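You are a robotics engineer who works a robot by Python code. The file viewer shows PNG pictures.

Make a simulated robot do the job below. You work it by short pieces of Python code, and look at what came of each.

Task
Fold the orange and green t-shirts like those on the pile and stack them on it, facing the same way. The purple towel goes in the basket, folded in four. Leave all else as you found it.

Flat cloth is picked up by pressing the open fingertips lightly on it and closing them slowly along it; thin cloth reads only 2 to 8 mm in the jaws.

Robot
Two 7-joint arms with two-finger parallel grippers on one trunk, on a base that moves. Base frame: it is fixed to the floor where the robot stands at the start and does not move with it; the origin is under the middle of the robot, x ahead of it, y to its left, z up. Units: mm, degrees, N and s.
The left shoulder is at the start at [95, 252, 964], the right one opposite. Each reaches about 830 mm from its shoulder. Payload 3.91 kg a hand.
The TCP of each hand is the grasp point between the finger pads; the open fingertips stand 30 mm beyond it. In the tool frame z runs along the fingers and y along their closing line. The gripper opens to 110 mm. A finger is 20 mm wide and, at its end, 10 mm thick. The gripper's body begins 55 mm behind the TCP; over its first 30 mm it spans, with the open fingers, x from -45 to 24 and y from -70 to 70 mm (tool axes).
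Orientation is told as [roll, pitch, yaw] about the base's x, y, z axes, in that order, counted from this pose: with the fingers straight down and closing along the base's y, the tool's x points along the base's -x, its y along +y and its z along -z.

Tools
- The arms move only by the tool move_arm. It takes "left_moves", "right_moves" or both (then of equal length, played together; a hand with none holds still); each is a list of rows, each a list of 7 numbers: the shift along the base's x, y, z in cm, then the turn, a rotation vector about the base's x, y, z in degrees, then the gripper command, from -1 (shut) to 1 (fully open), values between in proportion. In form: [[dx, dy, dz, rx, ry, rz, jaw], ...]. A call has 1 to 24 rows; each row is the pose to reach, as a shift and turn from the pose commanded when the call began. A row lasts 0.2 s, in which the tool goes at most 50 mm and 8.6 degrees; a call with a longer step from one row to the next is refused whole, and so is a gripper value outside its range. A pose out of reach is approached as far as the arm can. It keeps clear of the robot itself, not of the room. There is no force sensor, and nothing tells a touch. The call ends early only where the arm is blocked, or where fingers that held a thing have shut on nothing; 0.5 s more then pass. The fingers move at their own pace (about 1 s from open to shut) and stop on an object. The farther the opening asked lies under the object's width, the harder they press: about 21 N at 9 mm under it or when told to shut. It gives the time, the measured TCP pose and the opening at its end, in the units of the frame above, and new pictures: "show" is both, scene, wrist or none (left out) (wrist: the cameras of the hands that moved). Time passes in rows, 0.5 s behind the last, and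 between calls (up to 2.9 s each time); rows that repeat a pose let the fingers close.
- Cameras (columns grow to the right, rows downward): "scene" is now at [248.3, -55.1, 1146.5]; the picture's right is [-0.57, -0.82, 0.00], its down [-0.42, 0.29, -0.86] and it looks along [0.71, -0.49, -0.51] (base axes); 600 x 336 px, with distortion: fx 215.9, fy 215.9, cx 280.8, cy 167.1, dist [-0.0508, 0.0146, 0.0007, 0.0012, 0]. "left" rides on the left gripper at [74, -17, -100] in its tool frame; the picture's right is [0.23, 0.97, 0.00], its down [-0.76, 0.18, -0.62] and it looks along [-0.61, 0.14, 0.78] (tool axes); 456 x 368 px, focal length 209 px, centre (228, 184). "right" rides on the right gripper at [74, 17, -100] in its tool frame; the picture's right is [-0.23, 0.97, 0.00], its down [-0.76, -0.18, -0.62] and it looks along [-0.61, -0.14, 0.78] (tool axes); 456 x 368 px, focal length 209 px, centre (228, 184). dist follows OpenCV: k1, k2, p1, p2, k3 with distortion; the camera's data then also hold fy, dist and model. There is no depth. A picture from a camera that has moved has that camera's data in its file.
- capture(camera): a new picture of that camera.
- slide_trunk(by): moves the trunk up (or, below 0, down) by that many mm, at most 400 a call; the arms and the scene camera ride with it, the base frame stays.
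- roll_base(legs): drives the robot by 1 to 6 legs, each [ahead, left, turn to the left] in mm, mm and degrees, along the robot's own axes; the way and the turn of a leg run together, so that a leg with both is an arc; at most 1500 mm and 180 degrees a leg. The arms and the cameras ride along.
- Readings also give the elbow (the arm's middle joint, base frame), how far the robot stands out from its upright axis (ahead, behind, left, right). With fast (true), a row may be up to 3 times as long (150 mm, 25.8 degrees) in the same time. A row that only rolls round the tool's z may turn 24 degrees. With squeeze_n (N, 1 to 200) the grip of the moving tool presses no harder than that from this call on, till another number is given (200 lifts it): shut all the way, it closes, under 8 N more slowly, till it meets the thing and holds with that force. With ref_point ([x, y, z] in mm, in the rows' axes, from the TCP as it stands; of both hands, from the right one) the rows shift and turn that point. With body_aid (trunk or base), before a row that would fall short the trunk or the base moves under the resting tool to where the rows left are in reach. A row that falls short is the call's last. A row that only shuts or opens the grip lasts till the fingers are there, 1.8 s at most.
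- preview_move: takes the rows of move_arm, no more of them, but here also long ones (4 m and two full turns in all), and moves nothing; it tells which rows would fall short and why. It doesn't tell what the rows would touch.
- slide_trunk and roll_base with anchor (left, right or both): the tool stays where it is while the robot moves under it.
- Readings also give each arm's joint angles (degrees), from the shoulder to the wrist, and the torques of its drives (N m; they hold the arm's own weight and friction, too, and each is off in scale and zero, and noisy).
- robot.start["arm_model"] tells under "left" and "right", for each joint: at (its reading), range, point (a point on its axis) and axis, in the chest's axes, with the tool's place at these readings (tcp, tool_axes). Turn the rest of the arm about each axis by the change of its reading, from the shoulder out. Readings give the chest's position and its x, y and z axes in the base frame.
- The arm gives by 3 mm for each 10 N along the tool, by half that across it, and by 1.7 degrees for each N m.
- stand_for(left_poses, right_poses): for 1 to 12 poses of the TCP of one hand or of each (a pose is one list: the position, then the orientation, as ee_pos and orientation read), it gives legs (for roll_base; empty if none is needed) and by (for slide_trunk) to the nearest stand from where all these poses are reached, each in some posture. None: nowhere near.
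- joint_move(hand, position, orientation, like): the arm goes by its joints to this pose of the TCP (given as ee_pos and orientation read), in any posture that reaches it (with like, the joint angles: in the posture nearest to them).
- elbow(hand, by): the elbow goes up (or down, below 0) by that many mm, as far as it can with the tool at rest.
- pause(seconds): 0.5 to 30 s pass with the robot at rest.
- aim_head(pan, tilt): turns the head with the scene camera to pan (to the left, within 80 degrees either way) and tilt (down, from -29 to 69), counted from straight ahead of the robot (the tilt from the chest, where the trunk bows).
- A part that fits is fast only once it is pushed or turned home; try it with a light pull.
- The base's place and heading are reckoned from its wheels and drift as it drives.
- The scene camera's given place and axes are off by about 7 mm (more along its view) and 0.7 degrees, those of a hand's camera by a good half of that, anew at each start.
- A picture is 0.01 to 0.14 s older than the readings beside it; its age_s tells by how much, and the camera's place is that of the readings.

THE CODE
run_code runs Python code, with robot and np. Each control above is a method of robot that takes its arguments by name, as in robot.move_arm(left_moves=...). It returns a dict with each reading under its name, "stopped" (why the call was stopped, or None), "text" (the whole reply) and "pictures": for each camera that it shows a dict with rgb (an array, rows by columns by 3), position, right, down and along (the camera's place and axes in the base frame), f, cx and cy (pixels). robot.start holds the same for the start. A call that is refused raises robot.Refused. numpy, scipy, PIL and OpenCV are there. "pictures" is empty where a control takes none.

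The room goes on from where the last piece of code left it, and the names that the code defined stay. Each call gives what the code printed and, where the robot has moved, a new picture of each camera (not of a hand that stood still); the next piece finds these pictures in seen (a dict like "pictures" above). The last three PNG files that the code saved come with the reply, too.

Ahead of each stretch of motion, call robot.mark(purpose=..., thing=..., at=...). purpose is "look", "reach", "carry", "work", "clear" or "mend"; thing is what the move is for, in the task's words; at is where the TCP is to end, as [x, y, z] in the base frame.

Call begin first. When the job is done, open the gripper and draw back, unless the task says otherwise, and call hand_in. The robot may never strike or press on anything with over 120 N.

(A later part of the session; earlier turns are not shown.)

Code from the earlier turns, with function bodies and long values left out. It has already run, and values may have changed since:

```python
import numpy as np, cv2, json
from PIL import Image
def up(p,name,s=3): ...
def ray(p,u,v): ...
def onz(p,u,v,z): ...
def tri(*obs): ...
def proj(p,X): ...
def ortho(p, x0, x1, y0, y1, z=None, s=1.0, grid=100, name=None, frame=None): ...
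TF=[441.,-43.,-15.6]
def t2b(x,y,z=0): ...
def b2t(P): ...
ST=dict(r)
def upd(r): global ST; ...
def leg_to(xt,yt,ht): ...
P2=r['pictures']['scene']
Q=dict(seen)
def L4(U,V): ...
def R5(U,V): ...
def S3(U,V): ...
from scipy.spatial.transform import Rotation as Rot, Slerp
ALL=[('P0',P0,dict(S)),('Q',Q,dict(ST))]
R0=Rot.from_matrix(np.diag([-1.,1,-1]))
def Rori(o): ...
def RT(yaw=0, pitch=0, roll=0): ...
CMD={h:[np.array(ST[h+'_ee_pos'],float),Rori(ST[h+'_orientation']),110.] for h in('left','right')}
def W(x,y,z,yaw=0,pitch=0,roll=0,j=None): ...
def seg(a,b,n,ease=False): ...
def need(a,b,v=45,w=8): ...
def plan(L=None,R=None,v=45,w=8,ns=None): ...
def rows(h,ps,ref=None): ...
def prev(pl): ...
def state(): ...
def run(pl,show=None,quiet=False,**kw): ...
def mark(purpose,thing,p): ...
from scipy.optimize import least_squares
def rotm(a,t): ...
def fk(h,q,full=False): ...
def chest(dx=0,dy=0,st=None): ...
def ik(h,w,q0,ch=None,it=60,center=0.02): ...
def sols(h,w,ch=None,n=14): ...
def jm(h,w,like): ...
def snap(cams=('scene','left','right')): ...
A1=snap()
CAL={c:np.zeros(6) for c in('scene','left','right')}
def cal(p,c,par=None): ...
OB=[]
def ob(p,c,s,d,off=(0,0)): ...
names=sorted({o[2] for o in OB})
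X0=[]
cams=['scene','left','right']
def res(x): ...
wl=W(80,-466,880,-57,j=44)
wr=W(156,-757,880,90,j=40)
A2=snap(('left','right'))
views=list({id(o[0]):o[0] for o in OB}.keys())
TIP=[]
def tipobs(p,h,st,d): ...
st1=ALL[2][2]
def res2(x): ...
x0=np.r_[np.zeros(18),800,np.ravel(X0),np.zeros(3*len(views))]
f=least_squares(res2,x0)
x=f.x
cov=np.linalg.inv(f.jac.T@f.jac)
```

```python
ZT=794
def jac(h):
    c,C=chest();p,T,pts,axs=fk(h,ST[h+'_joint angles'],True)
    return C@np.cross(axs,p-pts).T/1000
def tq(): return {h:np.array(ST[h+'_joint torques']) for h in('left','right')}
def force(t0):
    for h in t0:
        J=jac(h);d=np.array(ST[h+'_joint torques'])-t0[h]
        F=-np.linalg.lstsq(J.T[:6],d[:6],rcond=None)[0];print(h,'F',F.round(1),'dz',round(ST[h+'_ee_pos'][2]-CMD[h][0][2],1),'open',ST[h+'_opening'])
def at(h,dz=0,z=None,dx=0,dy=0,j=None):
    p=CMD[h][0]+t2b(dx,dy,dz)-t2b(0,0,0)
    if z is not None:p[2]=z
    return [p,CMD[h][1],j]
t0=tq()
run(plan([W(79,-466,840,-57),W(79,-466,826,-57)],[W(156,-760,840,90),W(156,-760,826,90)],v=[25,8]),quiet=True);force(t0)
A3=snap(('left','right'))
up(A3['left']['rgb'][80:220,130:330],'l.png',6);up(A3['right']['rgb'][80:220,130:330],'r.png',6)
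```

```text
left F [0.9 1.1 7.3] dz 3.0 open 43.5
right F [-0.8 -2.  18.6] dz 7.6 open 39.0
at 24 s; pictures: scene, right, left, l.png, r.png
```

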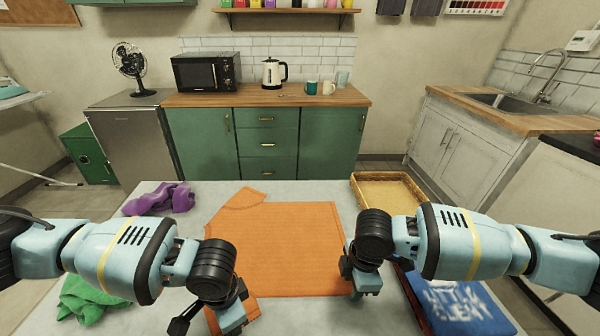

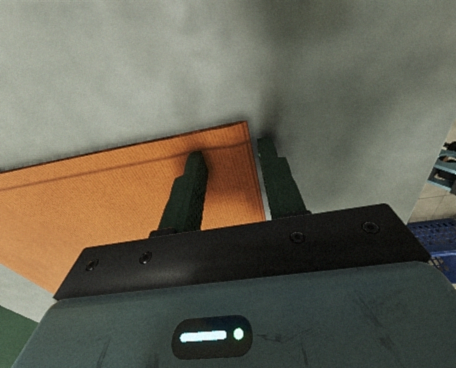

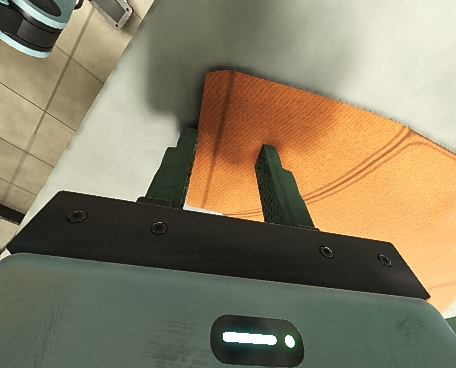

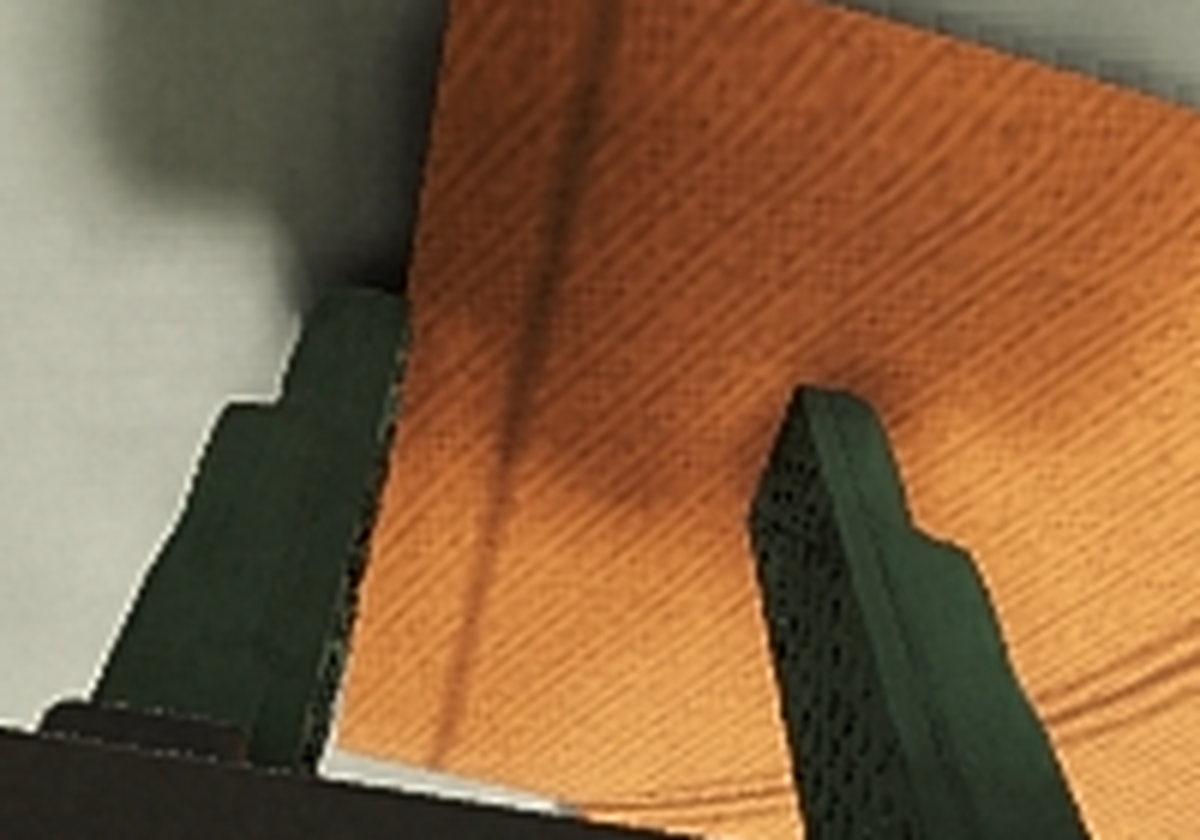

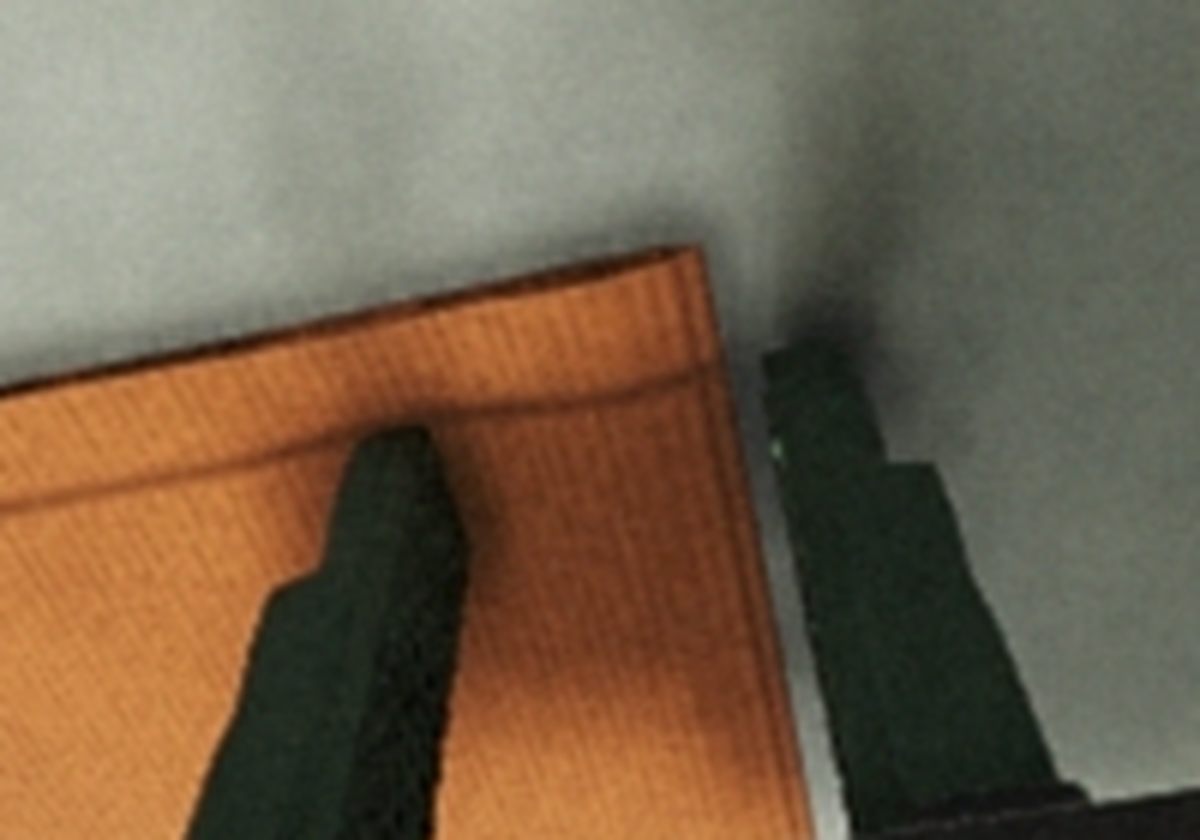

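```python
ZC={'left':829.,'right':833.5}
mark('work','orange t-shirt, pinch near cuff and hem corner',W(96,-455,828))
pl=plan([at('left',z=827.5,j=44),at('left',z=827.5,dx=15,dy=10,j=0),at('left',z=827.5,dx=15,dy=10,j=0)],
        [at('right',z=831.5,j=40),at('right',z=831.5,dx=16,j=0),at('right',z=831.5,dx=16,j=0)],ns=[1,8,1])
import time;t=time.time()
run(pl);force(t0);print(time.time()-t)
def wz(A,box=(60,230,110,350),s=5,name='w.png'):
    ims=[cv2.resize(A[h]['rgb'][box[0]:box[1],box[2]:box[3]],None,fx=s,fy=s,interpolation=cv2.INTER_CUBIC) for h in('left','right') if h in A]
    Image.fromarray(np.hstack(ims)).save(name)
A=snap(('left','right'));wz(A,s=4)
```

```text
left [  93.4 -456.8  828.8] cmd [  94.  -456.   827.5] rot err 0.2 open 7.5 q [103.6, 33.9, -104.5, 117.5, 72.3, -76.3, 30.6] elb [  53. -162. 1100.]
right [ 172.  -759.8  834.9] cmd [ 172.  -760.   831.5] rot err 0.3 open 3.5 q [101.1, 40.5, -96.8, 104.4, 76.2, -77.5, -24.6] elb [   20. -1020.  1096.]
left F [ 0.2 -1.2  5. ] dz 1.3 open 7.5
right F [-1.7  0.1  7. ] dz 3.4 open 3.5
32.68983578681946
at 26 s; pictures: scene, right, left, w.png
```

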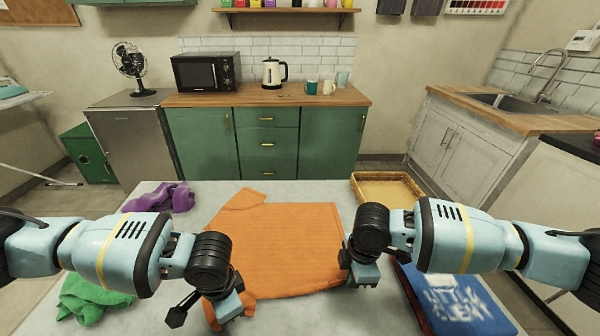

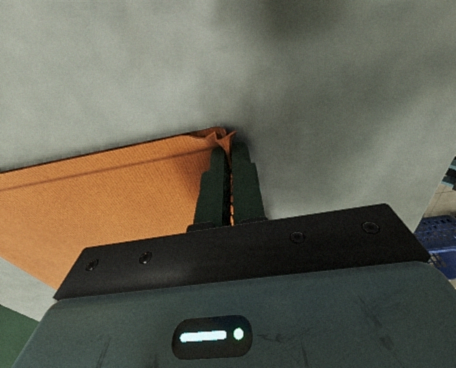

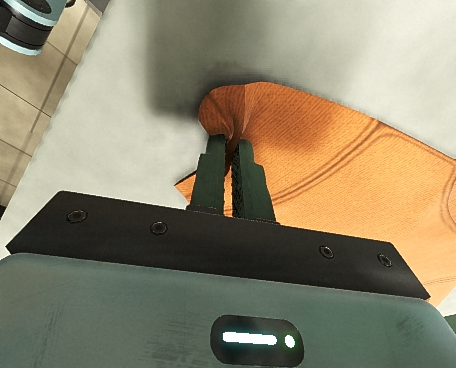

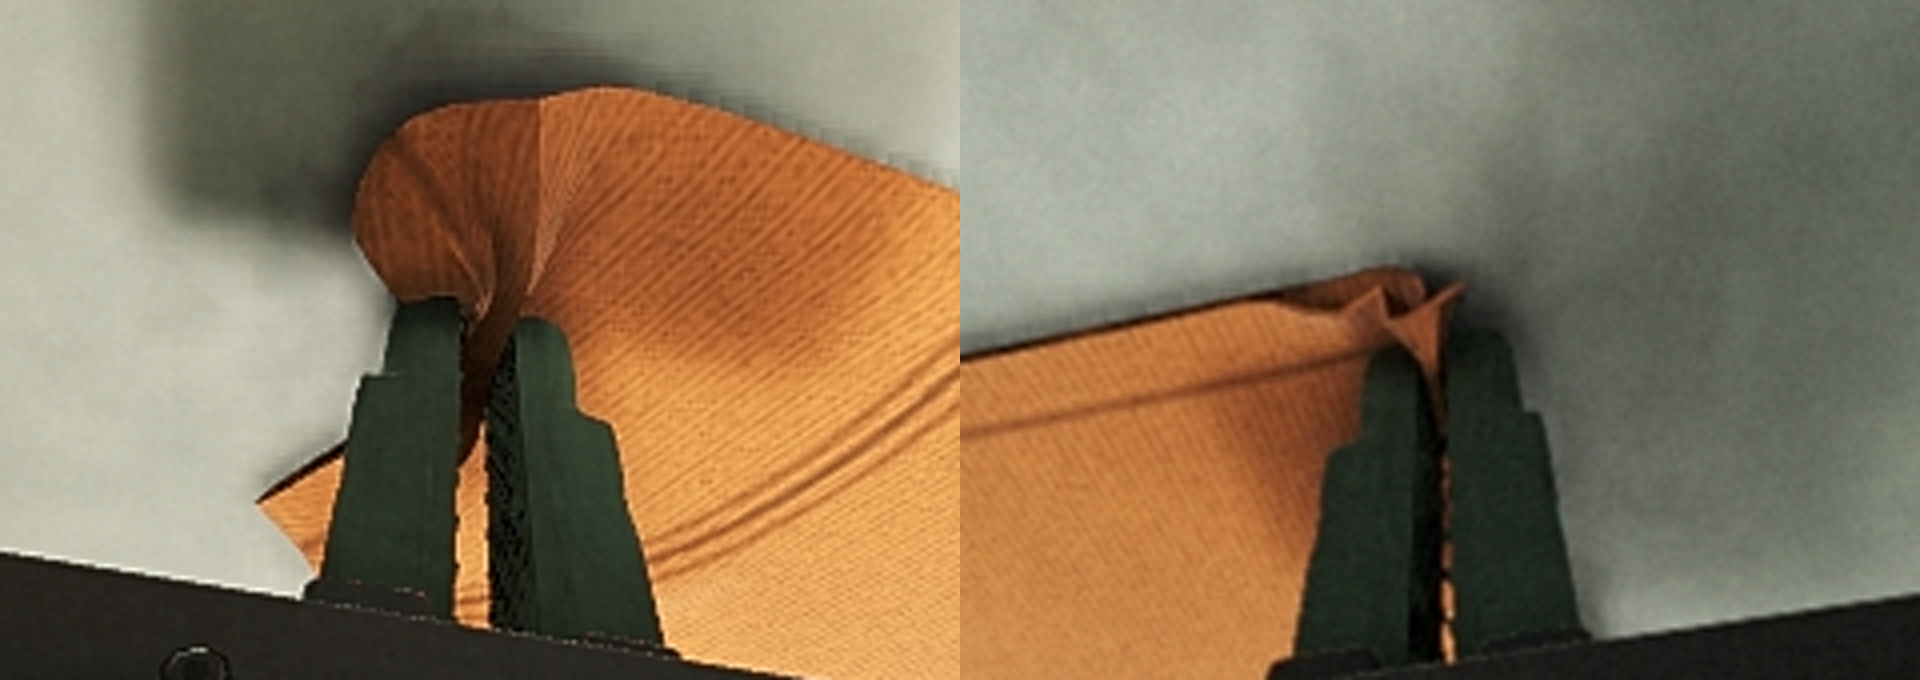

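```python
ZT=800
def T(h,x,y,ht,yaw=0,pitch=0,roll=0,j=None):
    # fingertip at table (x,y), ht above the table
    r=RT(yaw,pitch,roll);d=(r*R0).apply([0,0,1.])
    return [t2b(x,y,ZC[h]-30+ht)-30*d,r,j]
def arc(h,p0,p1,H,yaw0,yaw1,pit0,pit1,ts,h0=0,h1=14,rol0=0,rol1=0):
    out=[]
    for t in ts:
        u=(1-np.cos(np.pi*t))/2;u=0.75*u+0.25*t
        out.append(T(h,p0[0]+(p1[0]-p0[0])*u,p0[1]+(p1[1]-p0[1])*u,h0+(h1-h0)*t+H*np.sin(np.pi*t),yaw0+(yaw1-yaw0)*t,pit0+(pit1-pit0)*t,rol0+(rol1-rol0)*t,0))
    return out
FL=lambda ts:arc('left',(94,-456),(326,-456),92,-57,-123,0,30,ts,h1=20)
FR=lambda ts:arc('right',(172,-760),(248,-760),30,90,90,0,35,ts,h1=18)
ts=np.linspace(0,.5,9)[1:]
pl=plan(FL(ts),FR(ts));prev(pl)
mark('work','orange t-shirt, fold the near side in',FL([1])[0])
run(pl)
r=upd(robot.roll_base(legs=[leg_to(-175,-590,0)],anchor='both'));state();print(r['stopped'],b2t(ST['robot x, y, heading']),ST['stands out'])
A=snap();wz(A,(0,230,0,456),2)
```

```text
every row is in reach
left [ 217.5 -456.3  930.3] cmd [ 217.8 -456.   930. ] rot err 0.1 open 4.0 q [111.8, 24.8, -94.6, 82.4, 101.2, -92.0, -31.8] elb [  82. -211. 1146.]
right [ 219.5 -759.9  871.6] cmd [ 219.  -760.   871.1] rot err 0.1 open 3.5 q [104.6, 30.0, -93.6, 78.7, 96.5, -91.7, -42.1] elb [  56. -968. 1109.]
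left [ 217.7 -456.7  930.3] cmd [ 217.8 -456.   930. ] rot err 0.1 open 4.0 q [111.4, 35.9, -95.2, 111.9, 99.9, -88.2, -14.5] elb [ 167. -166. 1146.]
right [ 218.4 -760.5  871. ] cmd [ 219.  -760.   871.1] rot err 0.4 open 3.5 q [102.7, 40.2, -94.9, 108.9, 94.0, -87.9, -21.8] elb [  144. -1033.  1105.]
None [-179.13041493 -584.814795    -16.1       ] [510.0, 280.0, 490.0, 510.0]
at 32 s; pictures: scene, right, left, w.png
```

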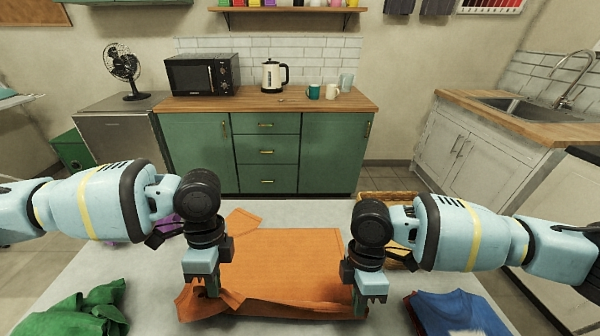

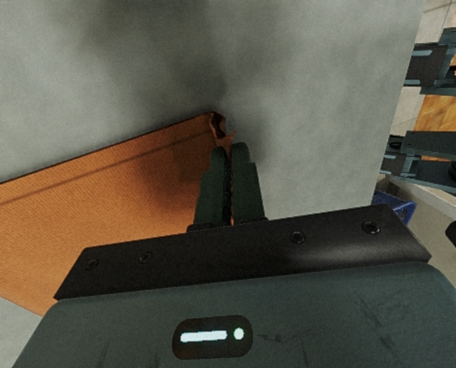

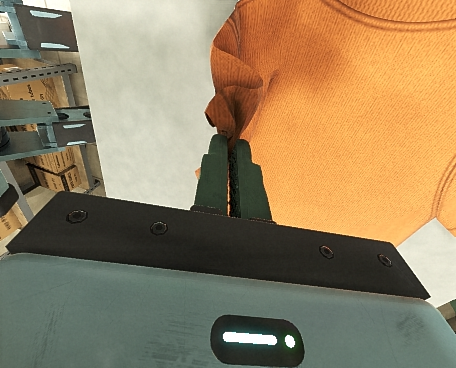

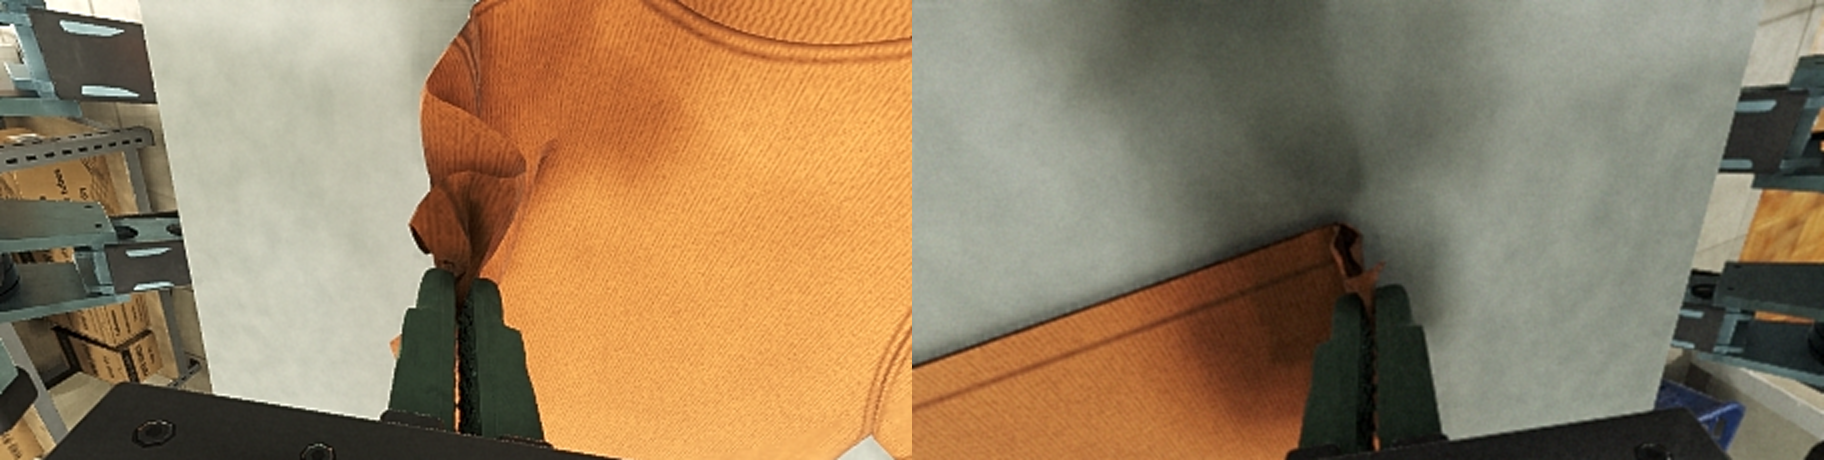

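```python
upd(robot.aim_head(pan=0,tilt=52))
ts=np.linspace(.5,1,9)[1:]
pl=plan(FL(ts),FR(ts));prev(pl)
run(pl)
A=snap();wz(A,(0,230,0,456),2);up(A['scene'],'s.png',3)
```

```text
every row is in reach
left [ 341.8 -457.   845.2] cmd [ 341. -456.  845.] rot err 0.1 open 4.0 q [100.9, 15.8, -94.4, 57.4, 103.6, -98.8, -80.8] elb [ 199. -276. 1085.]
right [ 264.8 -760.5  846. ] cmd [ 265.2 -760.   846.1] rot err 0.2 open 3.5 q [98.8, 29.3, -94.3, 80.4, 106.0, -98.4, -38.5] elb [ 171. -979. 1080.]
at 35 s; pictures: scene, right, left, w.png, s.png
```

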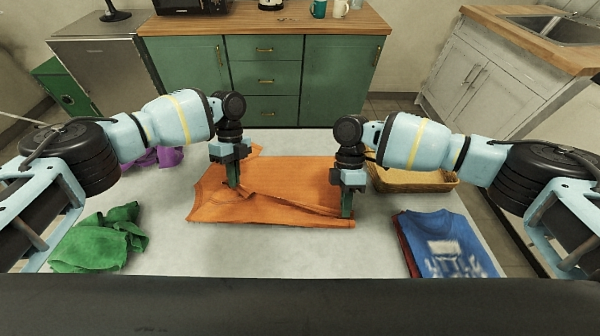

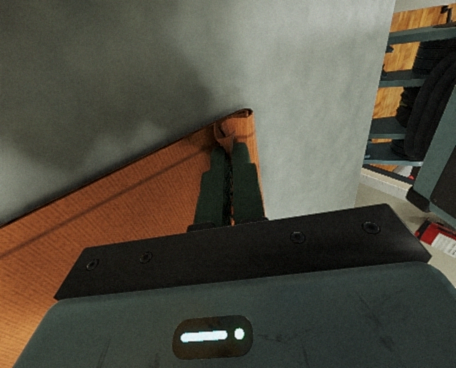

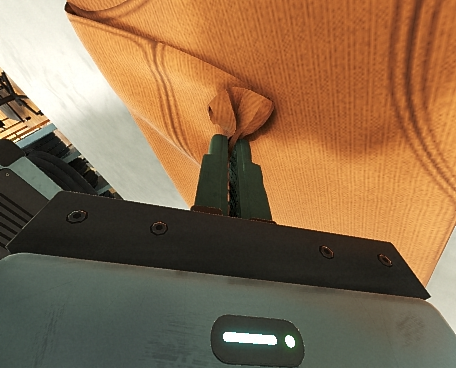

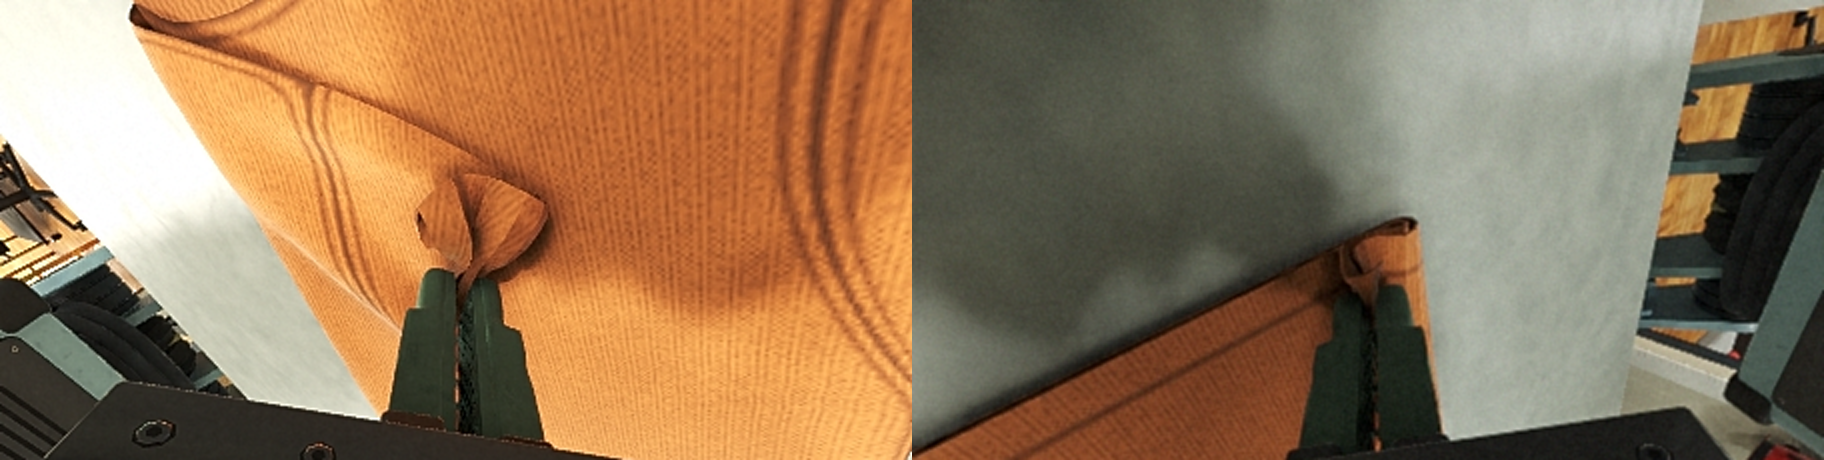

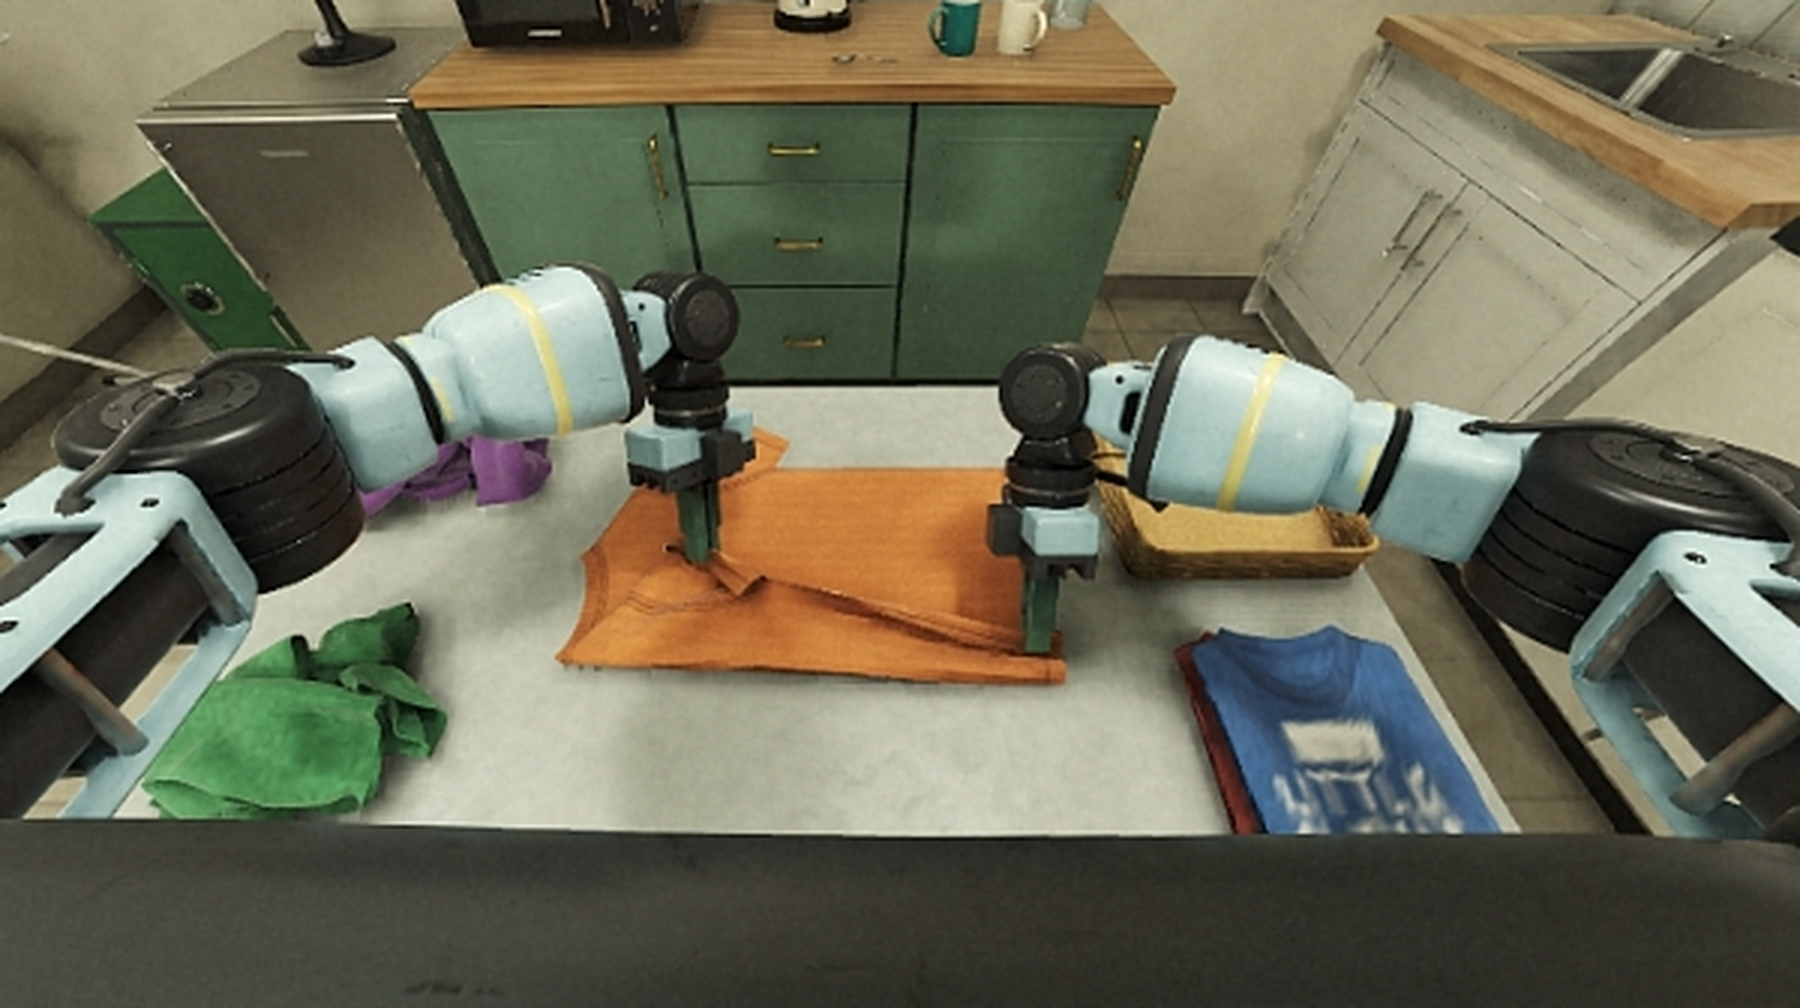

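```python
def top(p=None,c='scene',x0=-20,x1=620,y0=-1130,y1=20,z=803,s=1.5,name='o.png',grid=50):
    p=p or robot.capture(camera=c)['pictures'][c]
    return ortho(cal(p,c),x0,x1,y0,y1,z=z,s=s,frame=TF,grid=grid,name=name)
top(A['scene'],x0=80,y0=-900,y1=-250,s=2.2);
```

```text
at 35 s; pictures: o.png
```

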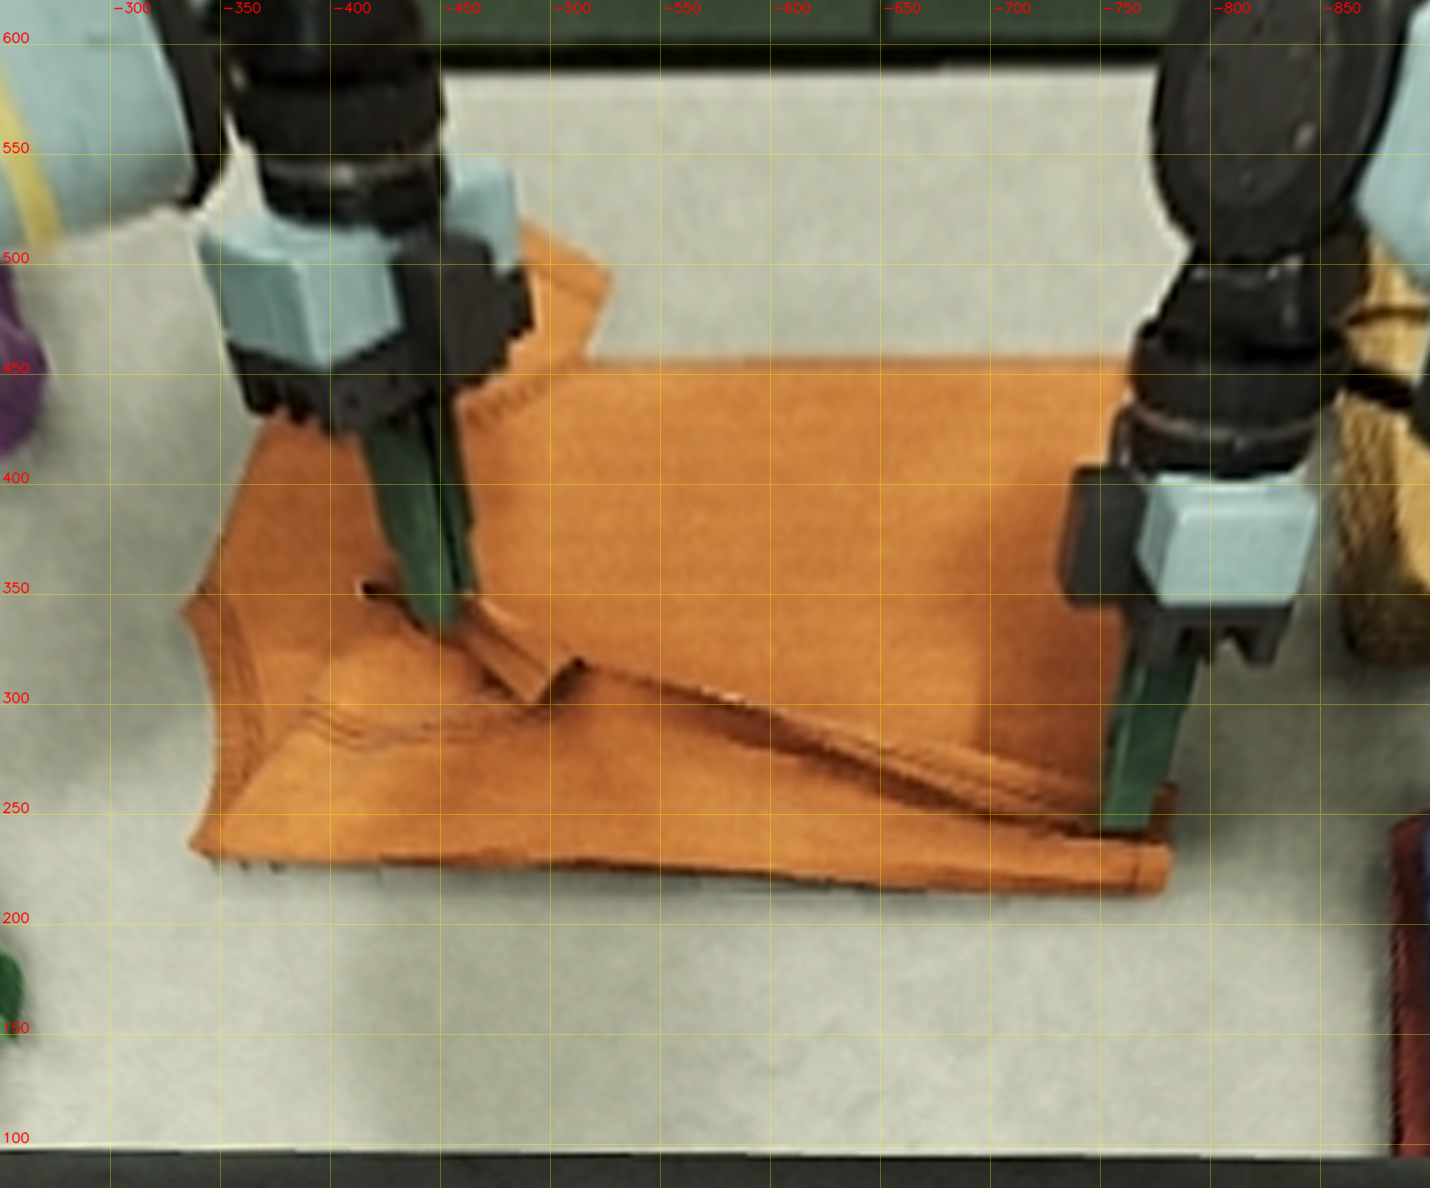

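```python
mark('work','orange t-shirt, set the near crease',T('left',285,-456,30,-115,25))
run(plan([T('left',295,-452,45,-115,25),T('left',268,-450,52,-110,22)],[T('right',243,-760,22,90,35),T('right',238,-760,22,90,35)],v=14))
A=snap();wz(A,(0,230,0,456),2);top(A['scene'],x0=80,y0=-900,y1=-250,s=2.2);
```

```text
left [ 278.8 -450.2  878.6] cmd [ 279.2 -450.   878.8] rot err 0.2 open 4.0 q [104.9, 29.7, -95.0, 89.9, 101.1, -91.2, -50.1] elb [ 180. -199. 1110.]
right [ 255.  -760.1  850. ] cmd [ 255.2 -760.   850.1] rot err 0.2 open 3.5 q [99.0, 30.6, -94.0, 83.7, 106.1, -98.2, -36.5] elb [ 168. -986. 1081.]
at 38 s; pictures: scene, right, left, w.png, o.png
```

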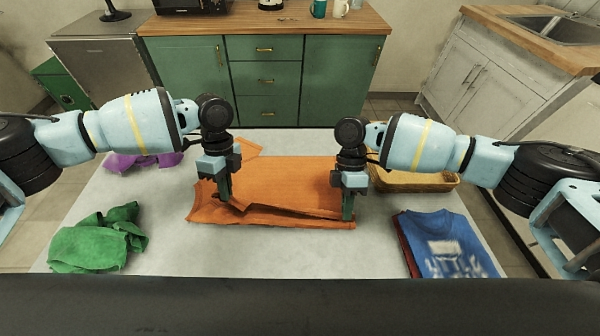

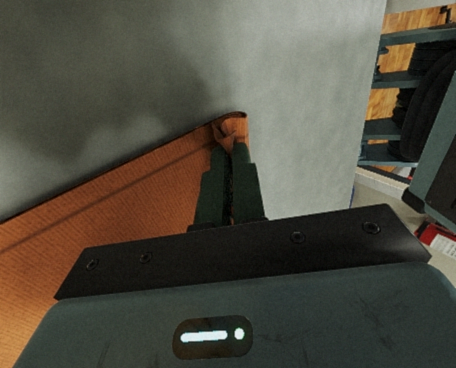

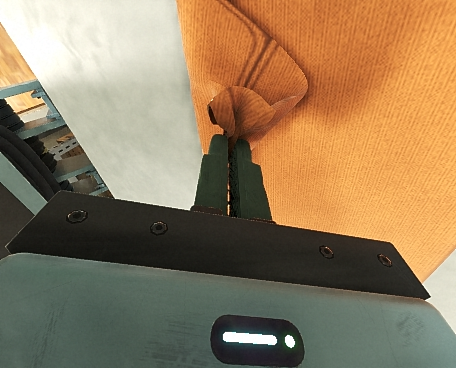

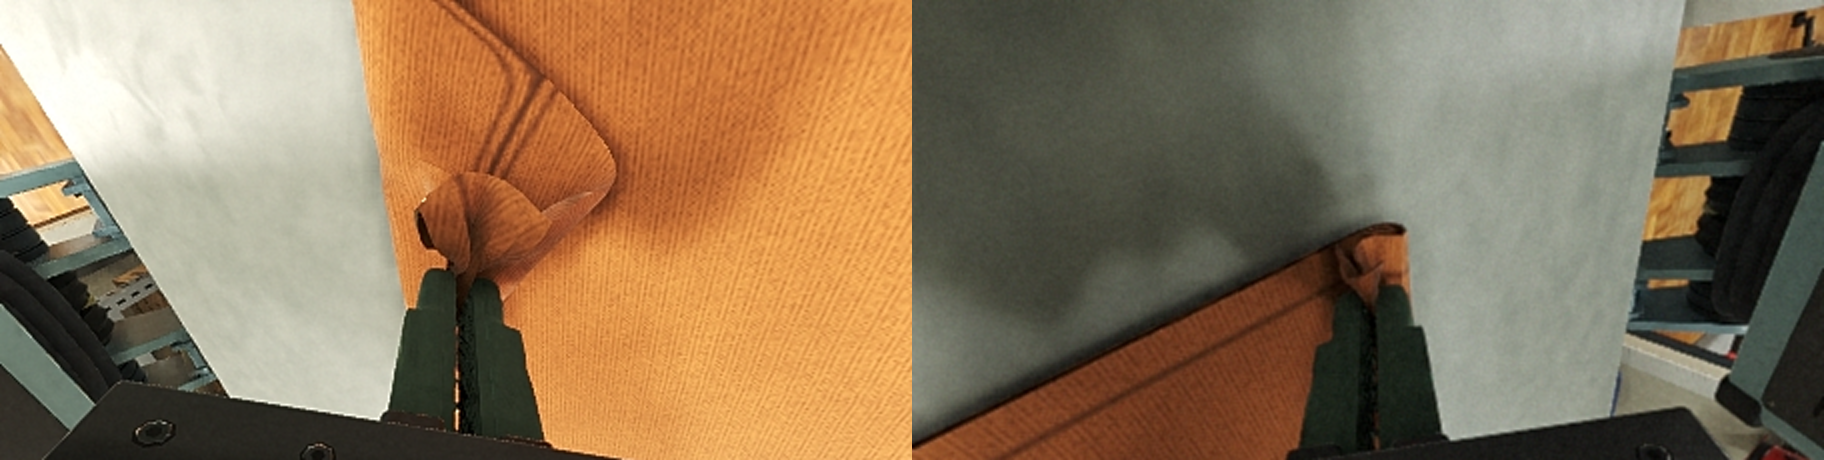

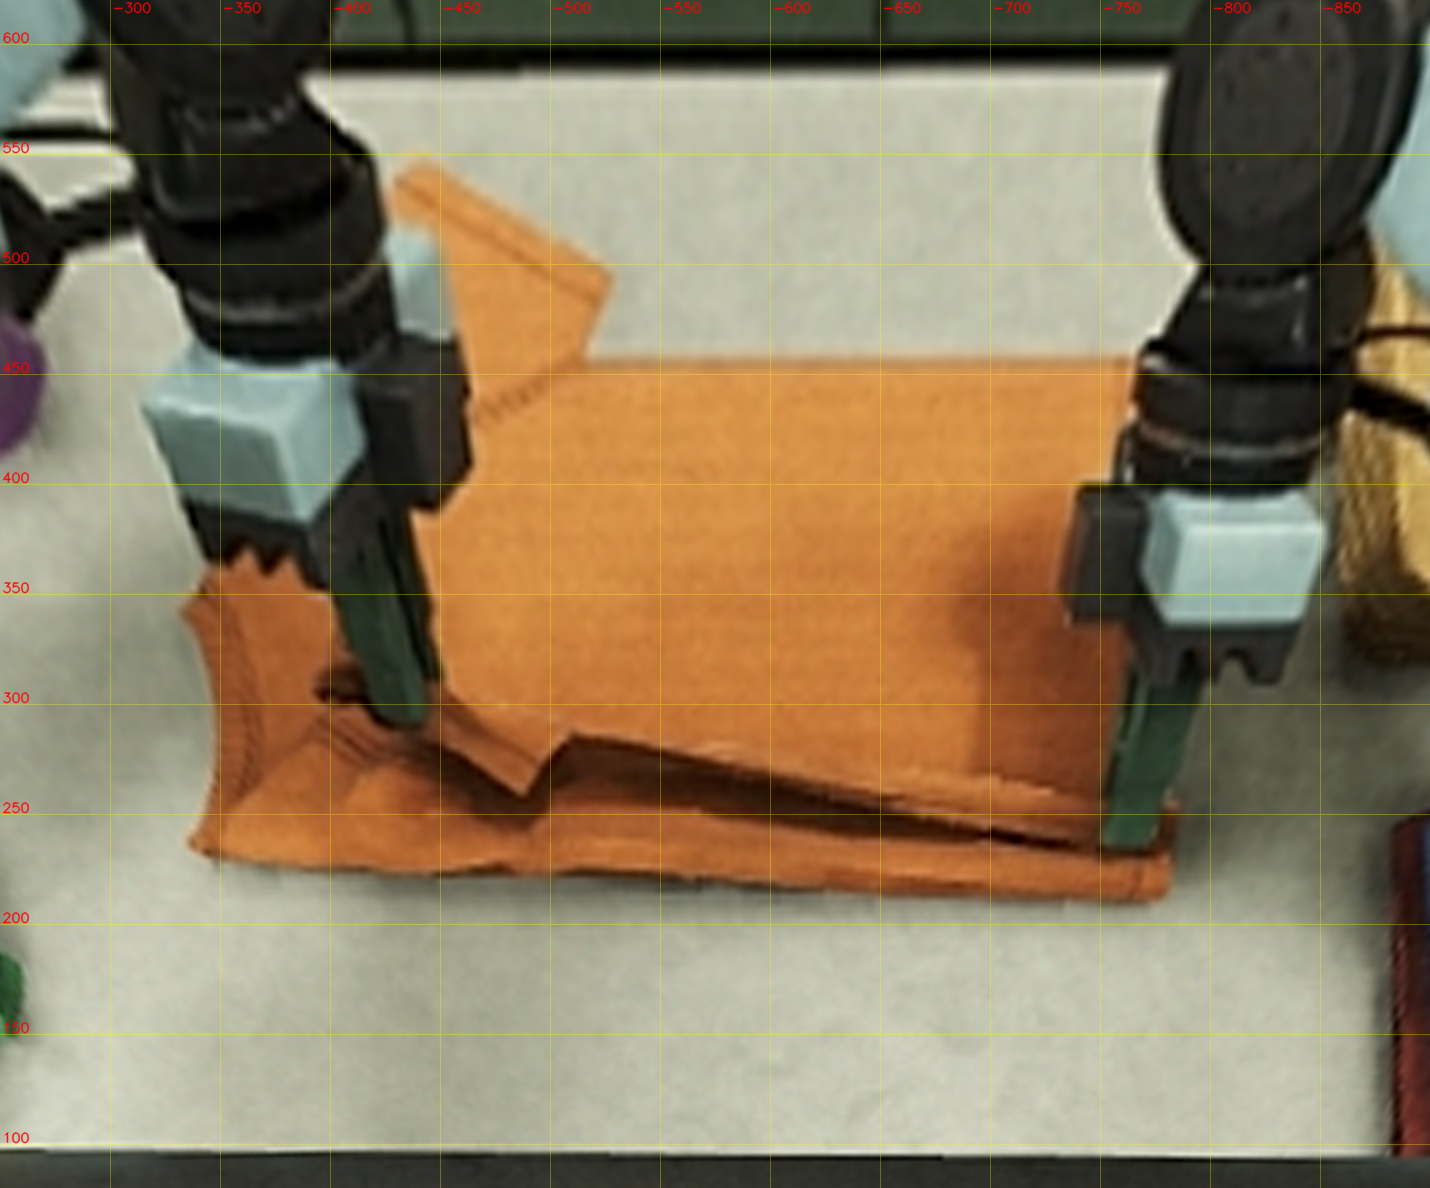

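```python
mark('mend','orange t-shirt, lay the near flap again',T('left',286,-456,18,-118,35))
Lw=[T('left',205,-456,72,-92,10),T('left',132,-458,48,-70,0),T('left',170,-458,56,-80,8),T('left',220,-457,54,-95,18),T('left',260,-456,36,-108,28),T('left',286,-456,18,-118,35)]
Rw=[T('right',220,-760,24,90,20),T('right',194,-760,14,90,5),T('right',203,-760,18,90,12),T('right',218,-760,20,90,22),T('right',230,-760,18,90,32),T('right',238,-760,15,90,40)]
pl=plan(Lw,Rw,v=25);prev(pl);run(pl)
A=snap();wz(A,(0,230,0,456),2);top(A['scene'],x0=80,y0=-900,y1=-250,s=2.2);
```

```text
every row is in reach
left [ 303.8 -457.   841.8] cmd [ 303.2 -456.   841.6] rot err 0.2 open 3.8 q [99.6, 19.4, -94.7, 65.7, 106.6, -99.7, -70.9] elb [ 193. -256. 1078.]
right [ 257.7 -761.   841.6] cmd [ 257.3 -760.   841.5] rot err 0.4 open 3.5 q [98.1, 27.8, -95.3, 76.9, 109.4, -101.0, -40.3] elb [ 174. -971. 1074.]
at 43 s; pictures: scene, right, left, w.png, o.png
```

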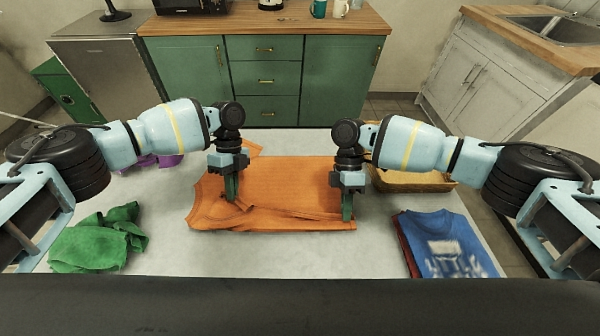

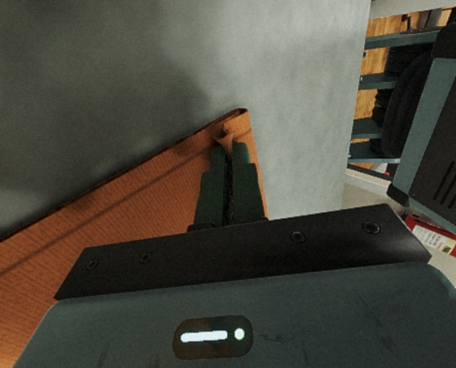

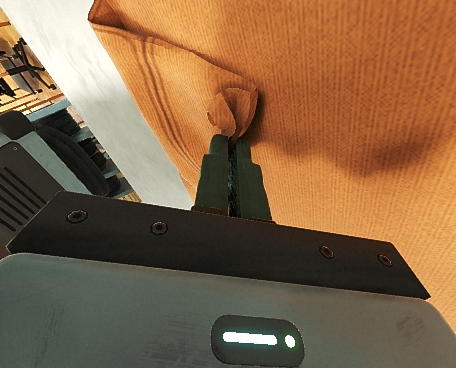

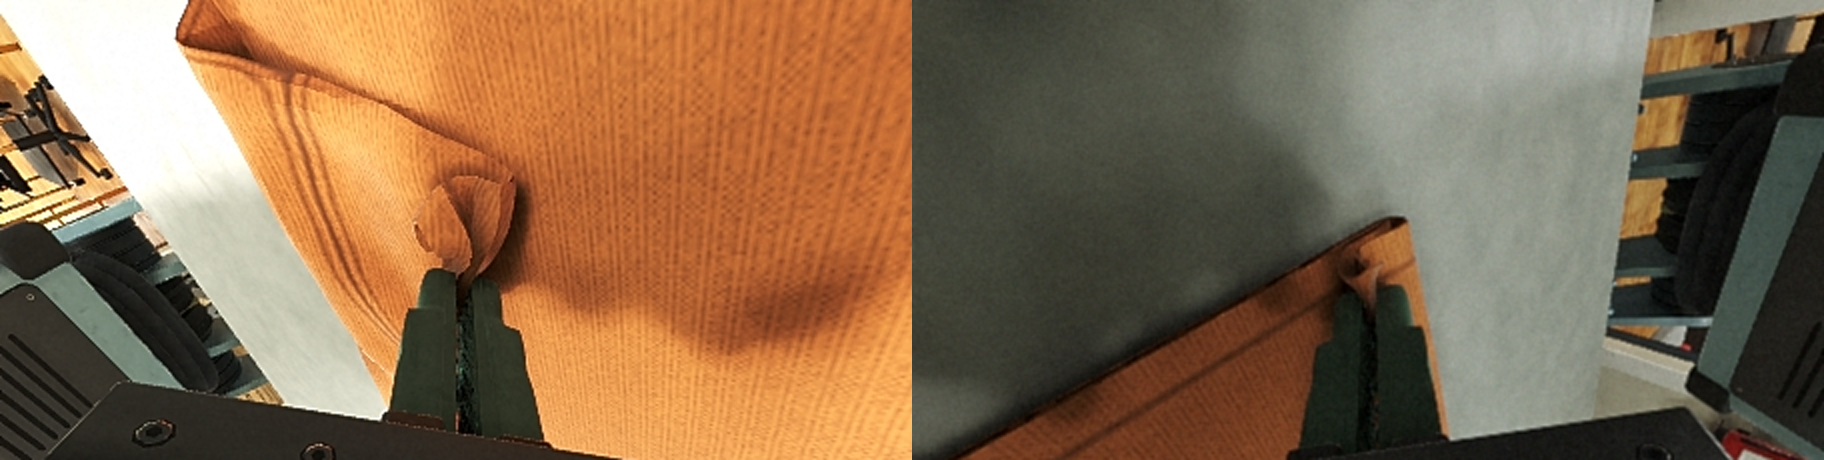

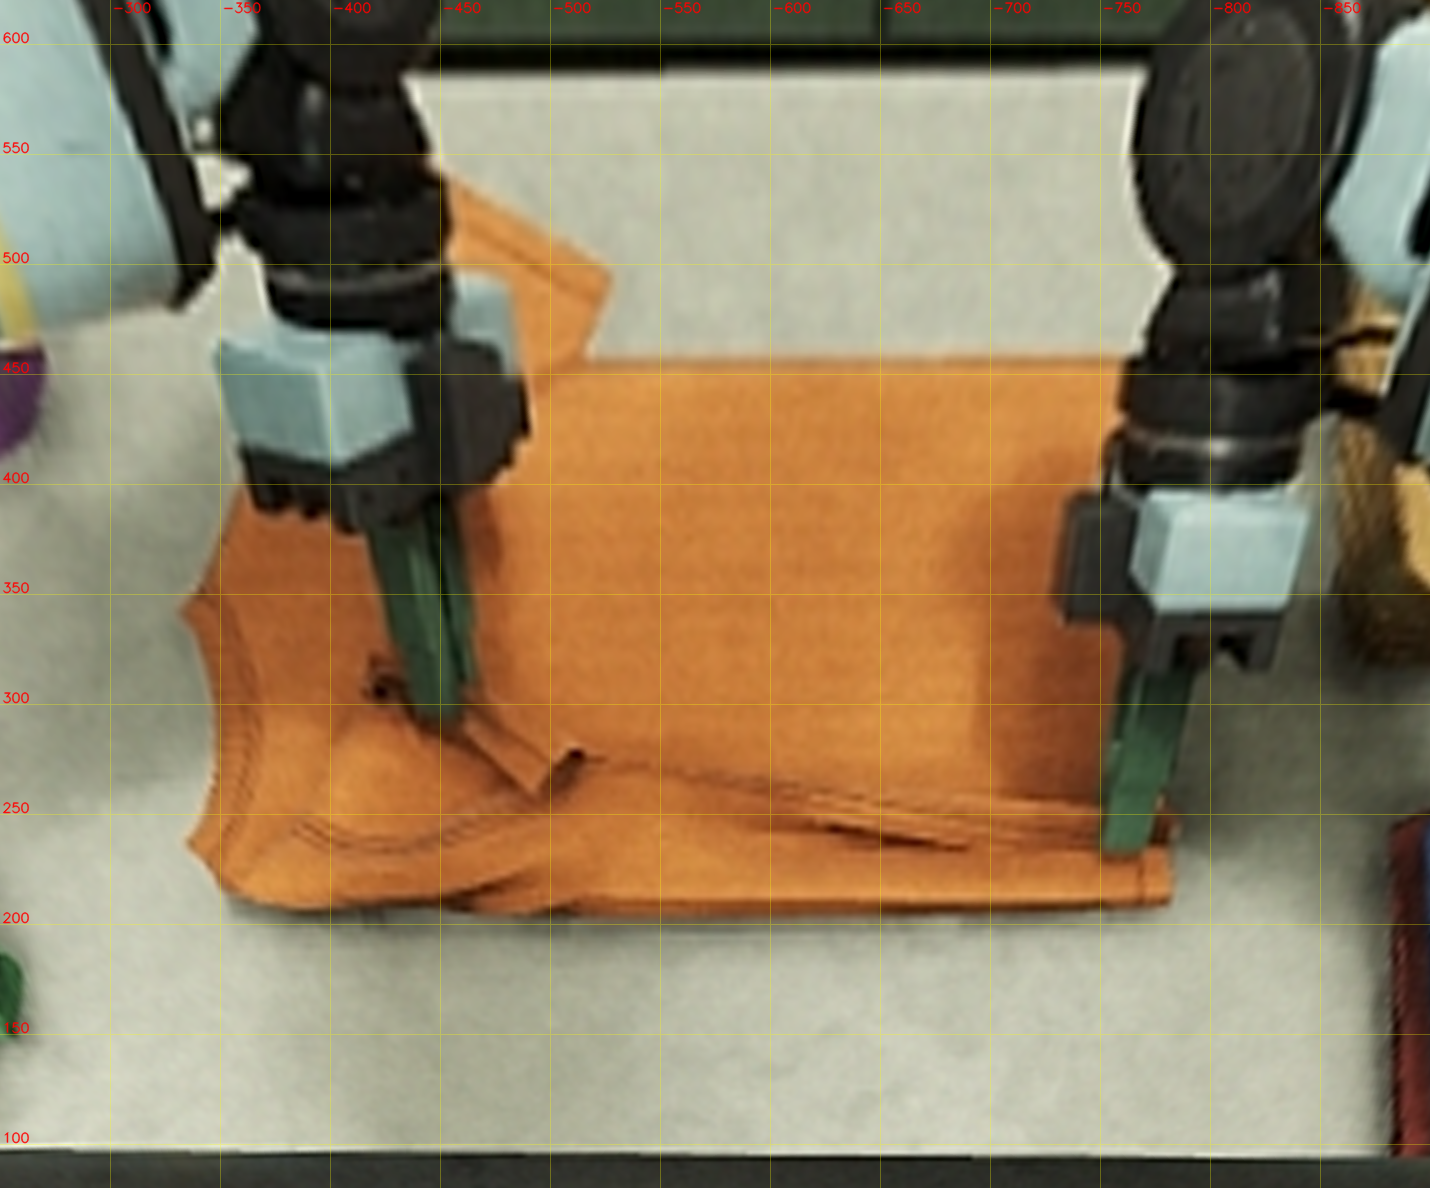

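```python
mark('clear','orange t-shirt, near flap',T('left',420,-470,110,-123,0))
Lw=[T('left',292,-458,19,-118,30,j=20),T('left',330,-470,15,-118,12,j=24),T('left',370,-474,50,-120,3,j=34),T('left',440,-474,110,-122,-12,j=44)]
Rw=[T('right',244,-760,17,90,33,j=20),T('right',284,-760,13,90,12,j=24),T('right',325,-760,50,90,3,j=34),T('right',410,-760,110,90,0,j=40)]
pl=plan(Lw,Rw,v=[10,14,30,35],ns=[2,0,0,0]);prev(pl);run(pl)
A=snap();wz(A,(0,230,0,456),2);top(A['scene'],x0=80,y0=-900,y1=-250,s=2.2);
```

```text
every row is in reach
left [ 434.9 -475.2  939.4] cmd [ 433.8 -474.   938.3] rot err 0.1 open 43.8 q [113.7, 22.4, -95.4, 78.1, 80.4, -77.9, -64.6] elb [ 200. -239. 1155.]
right [ 409.4 -761.2  944.2] cmd [ 410.  -760.   943.5] rot err 0.3 open 41.0 q [112.4, 28.0, -91.7, 76.8, 89.2, -87.3, -41.4] elb [ 185. -972. 1150.]
at 45 s; pictures: scene, right, left, w.png, o.png
```

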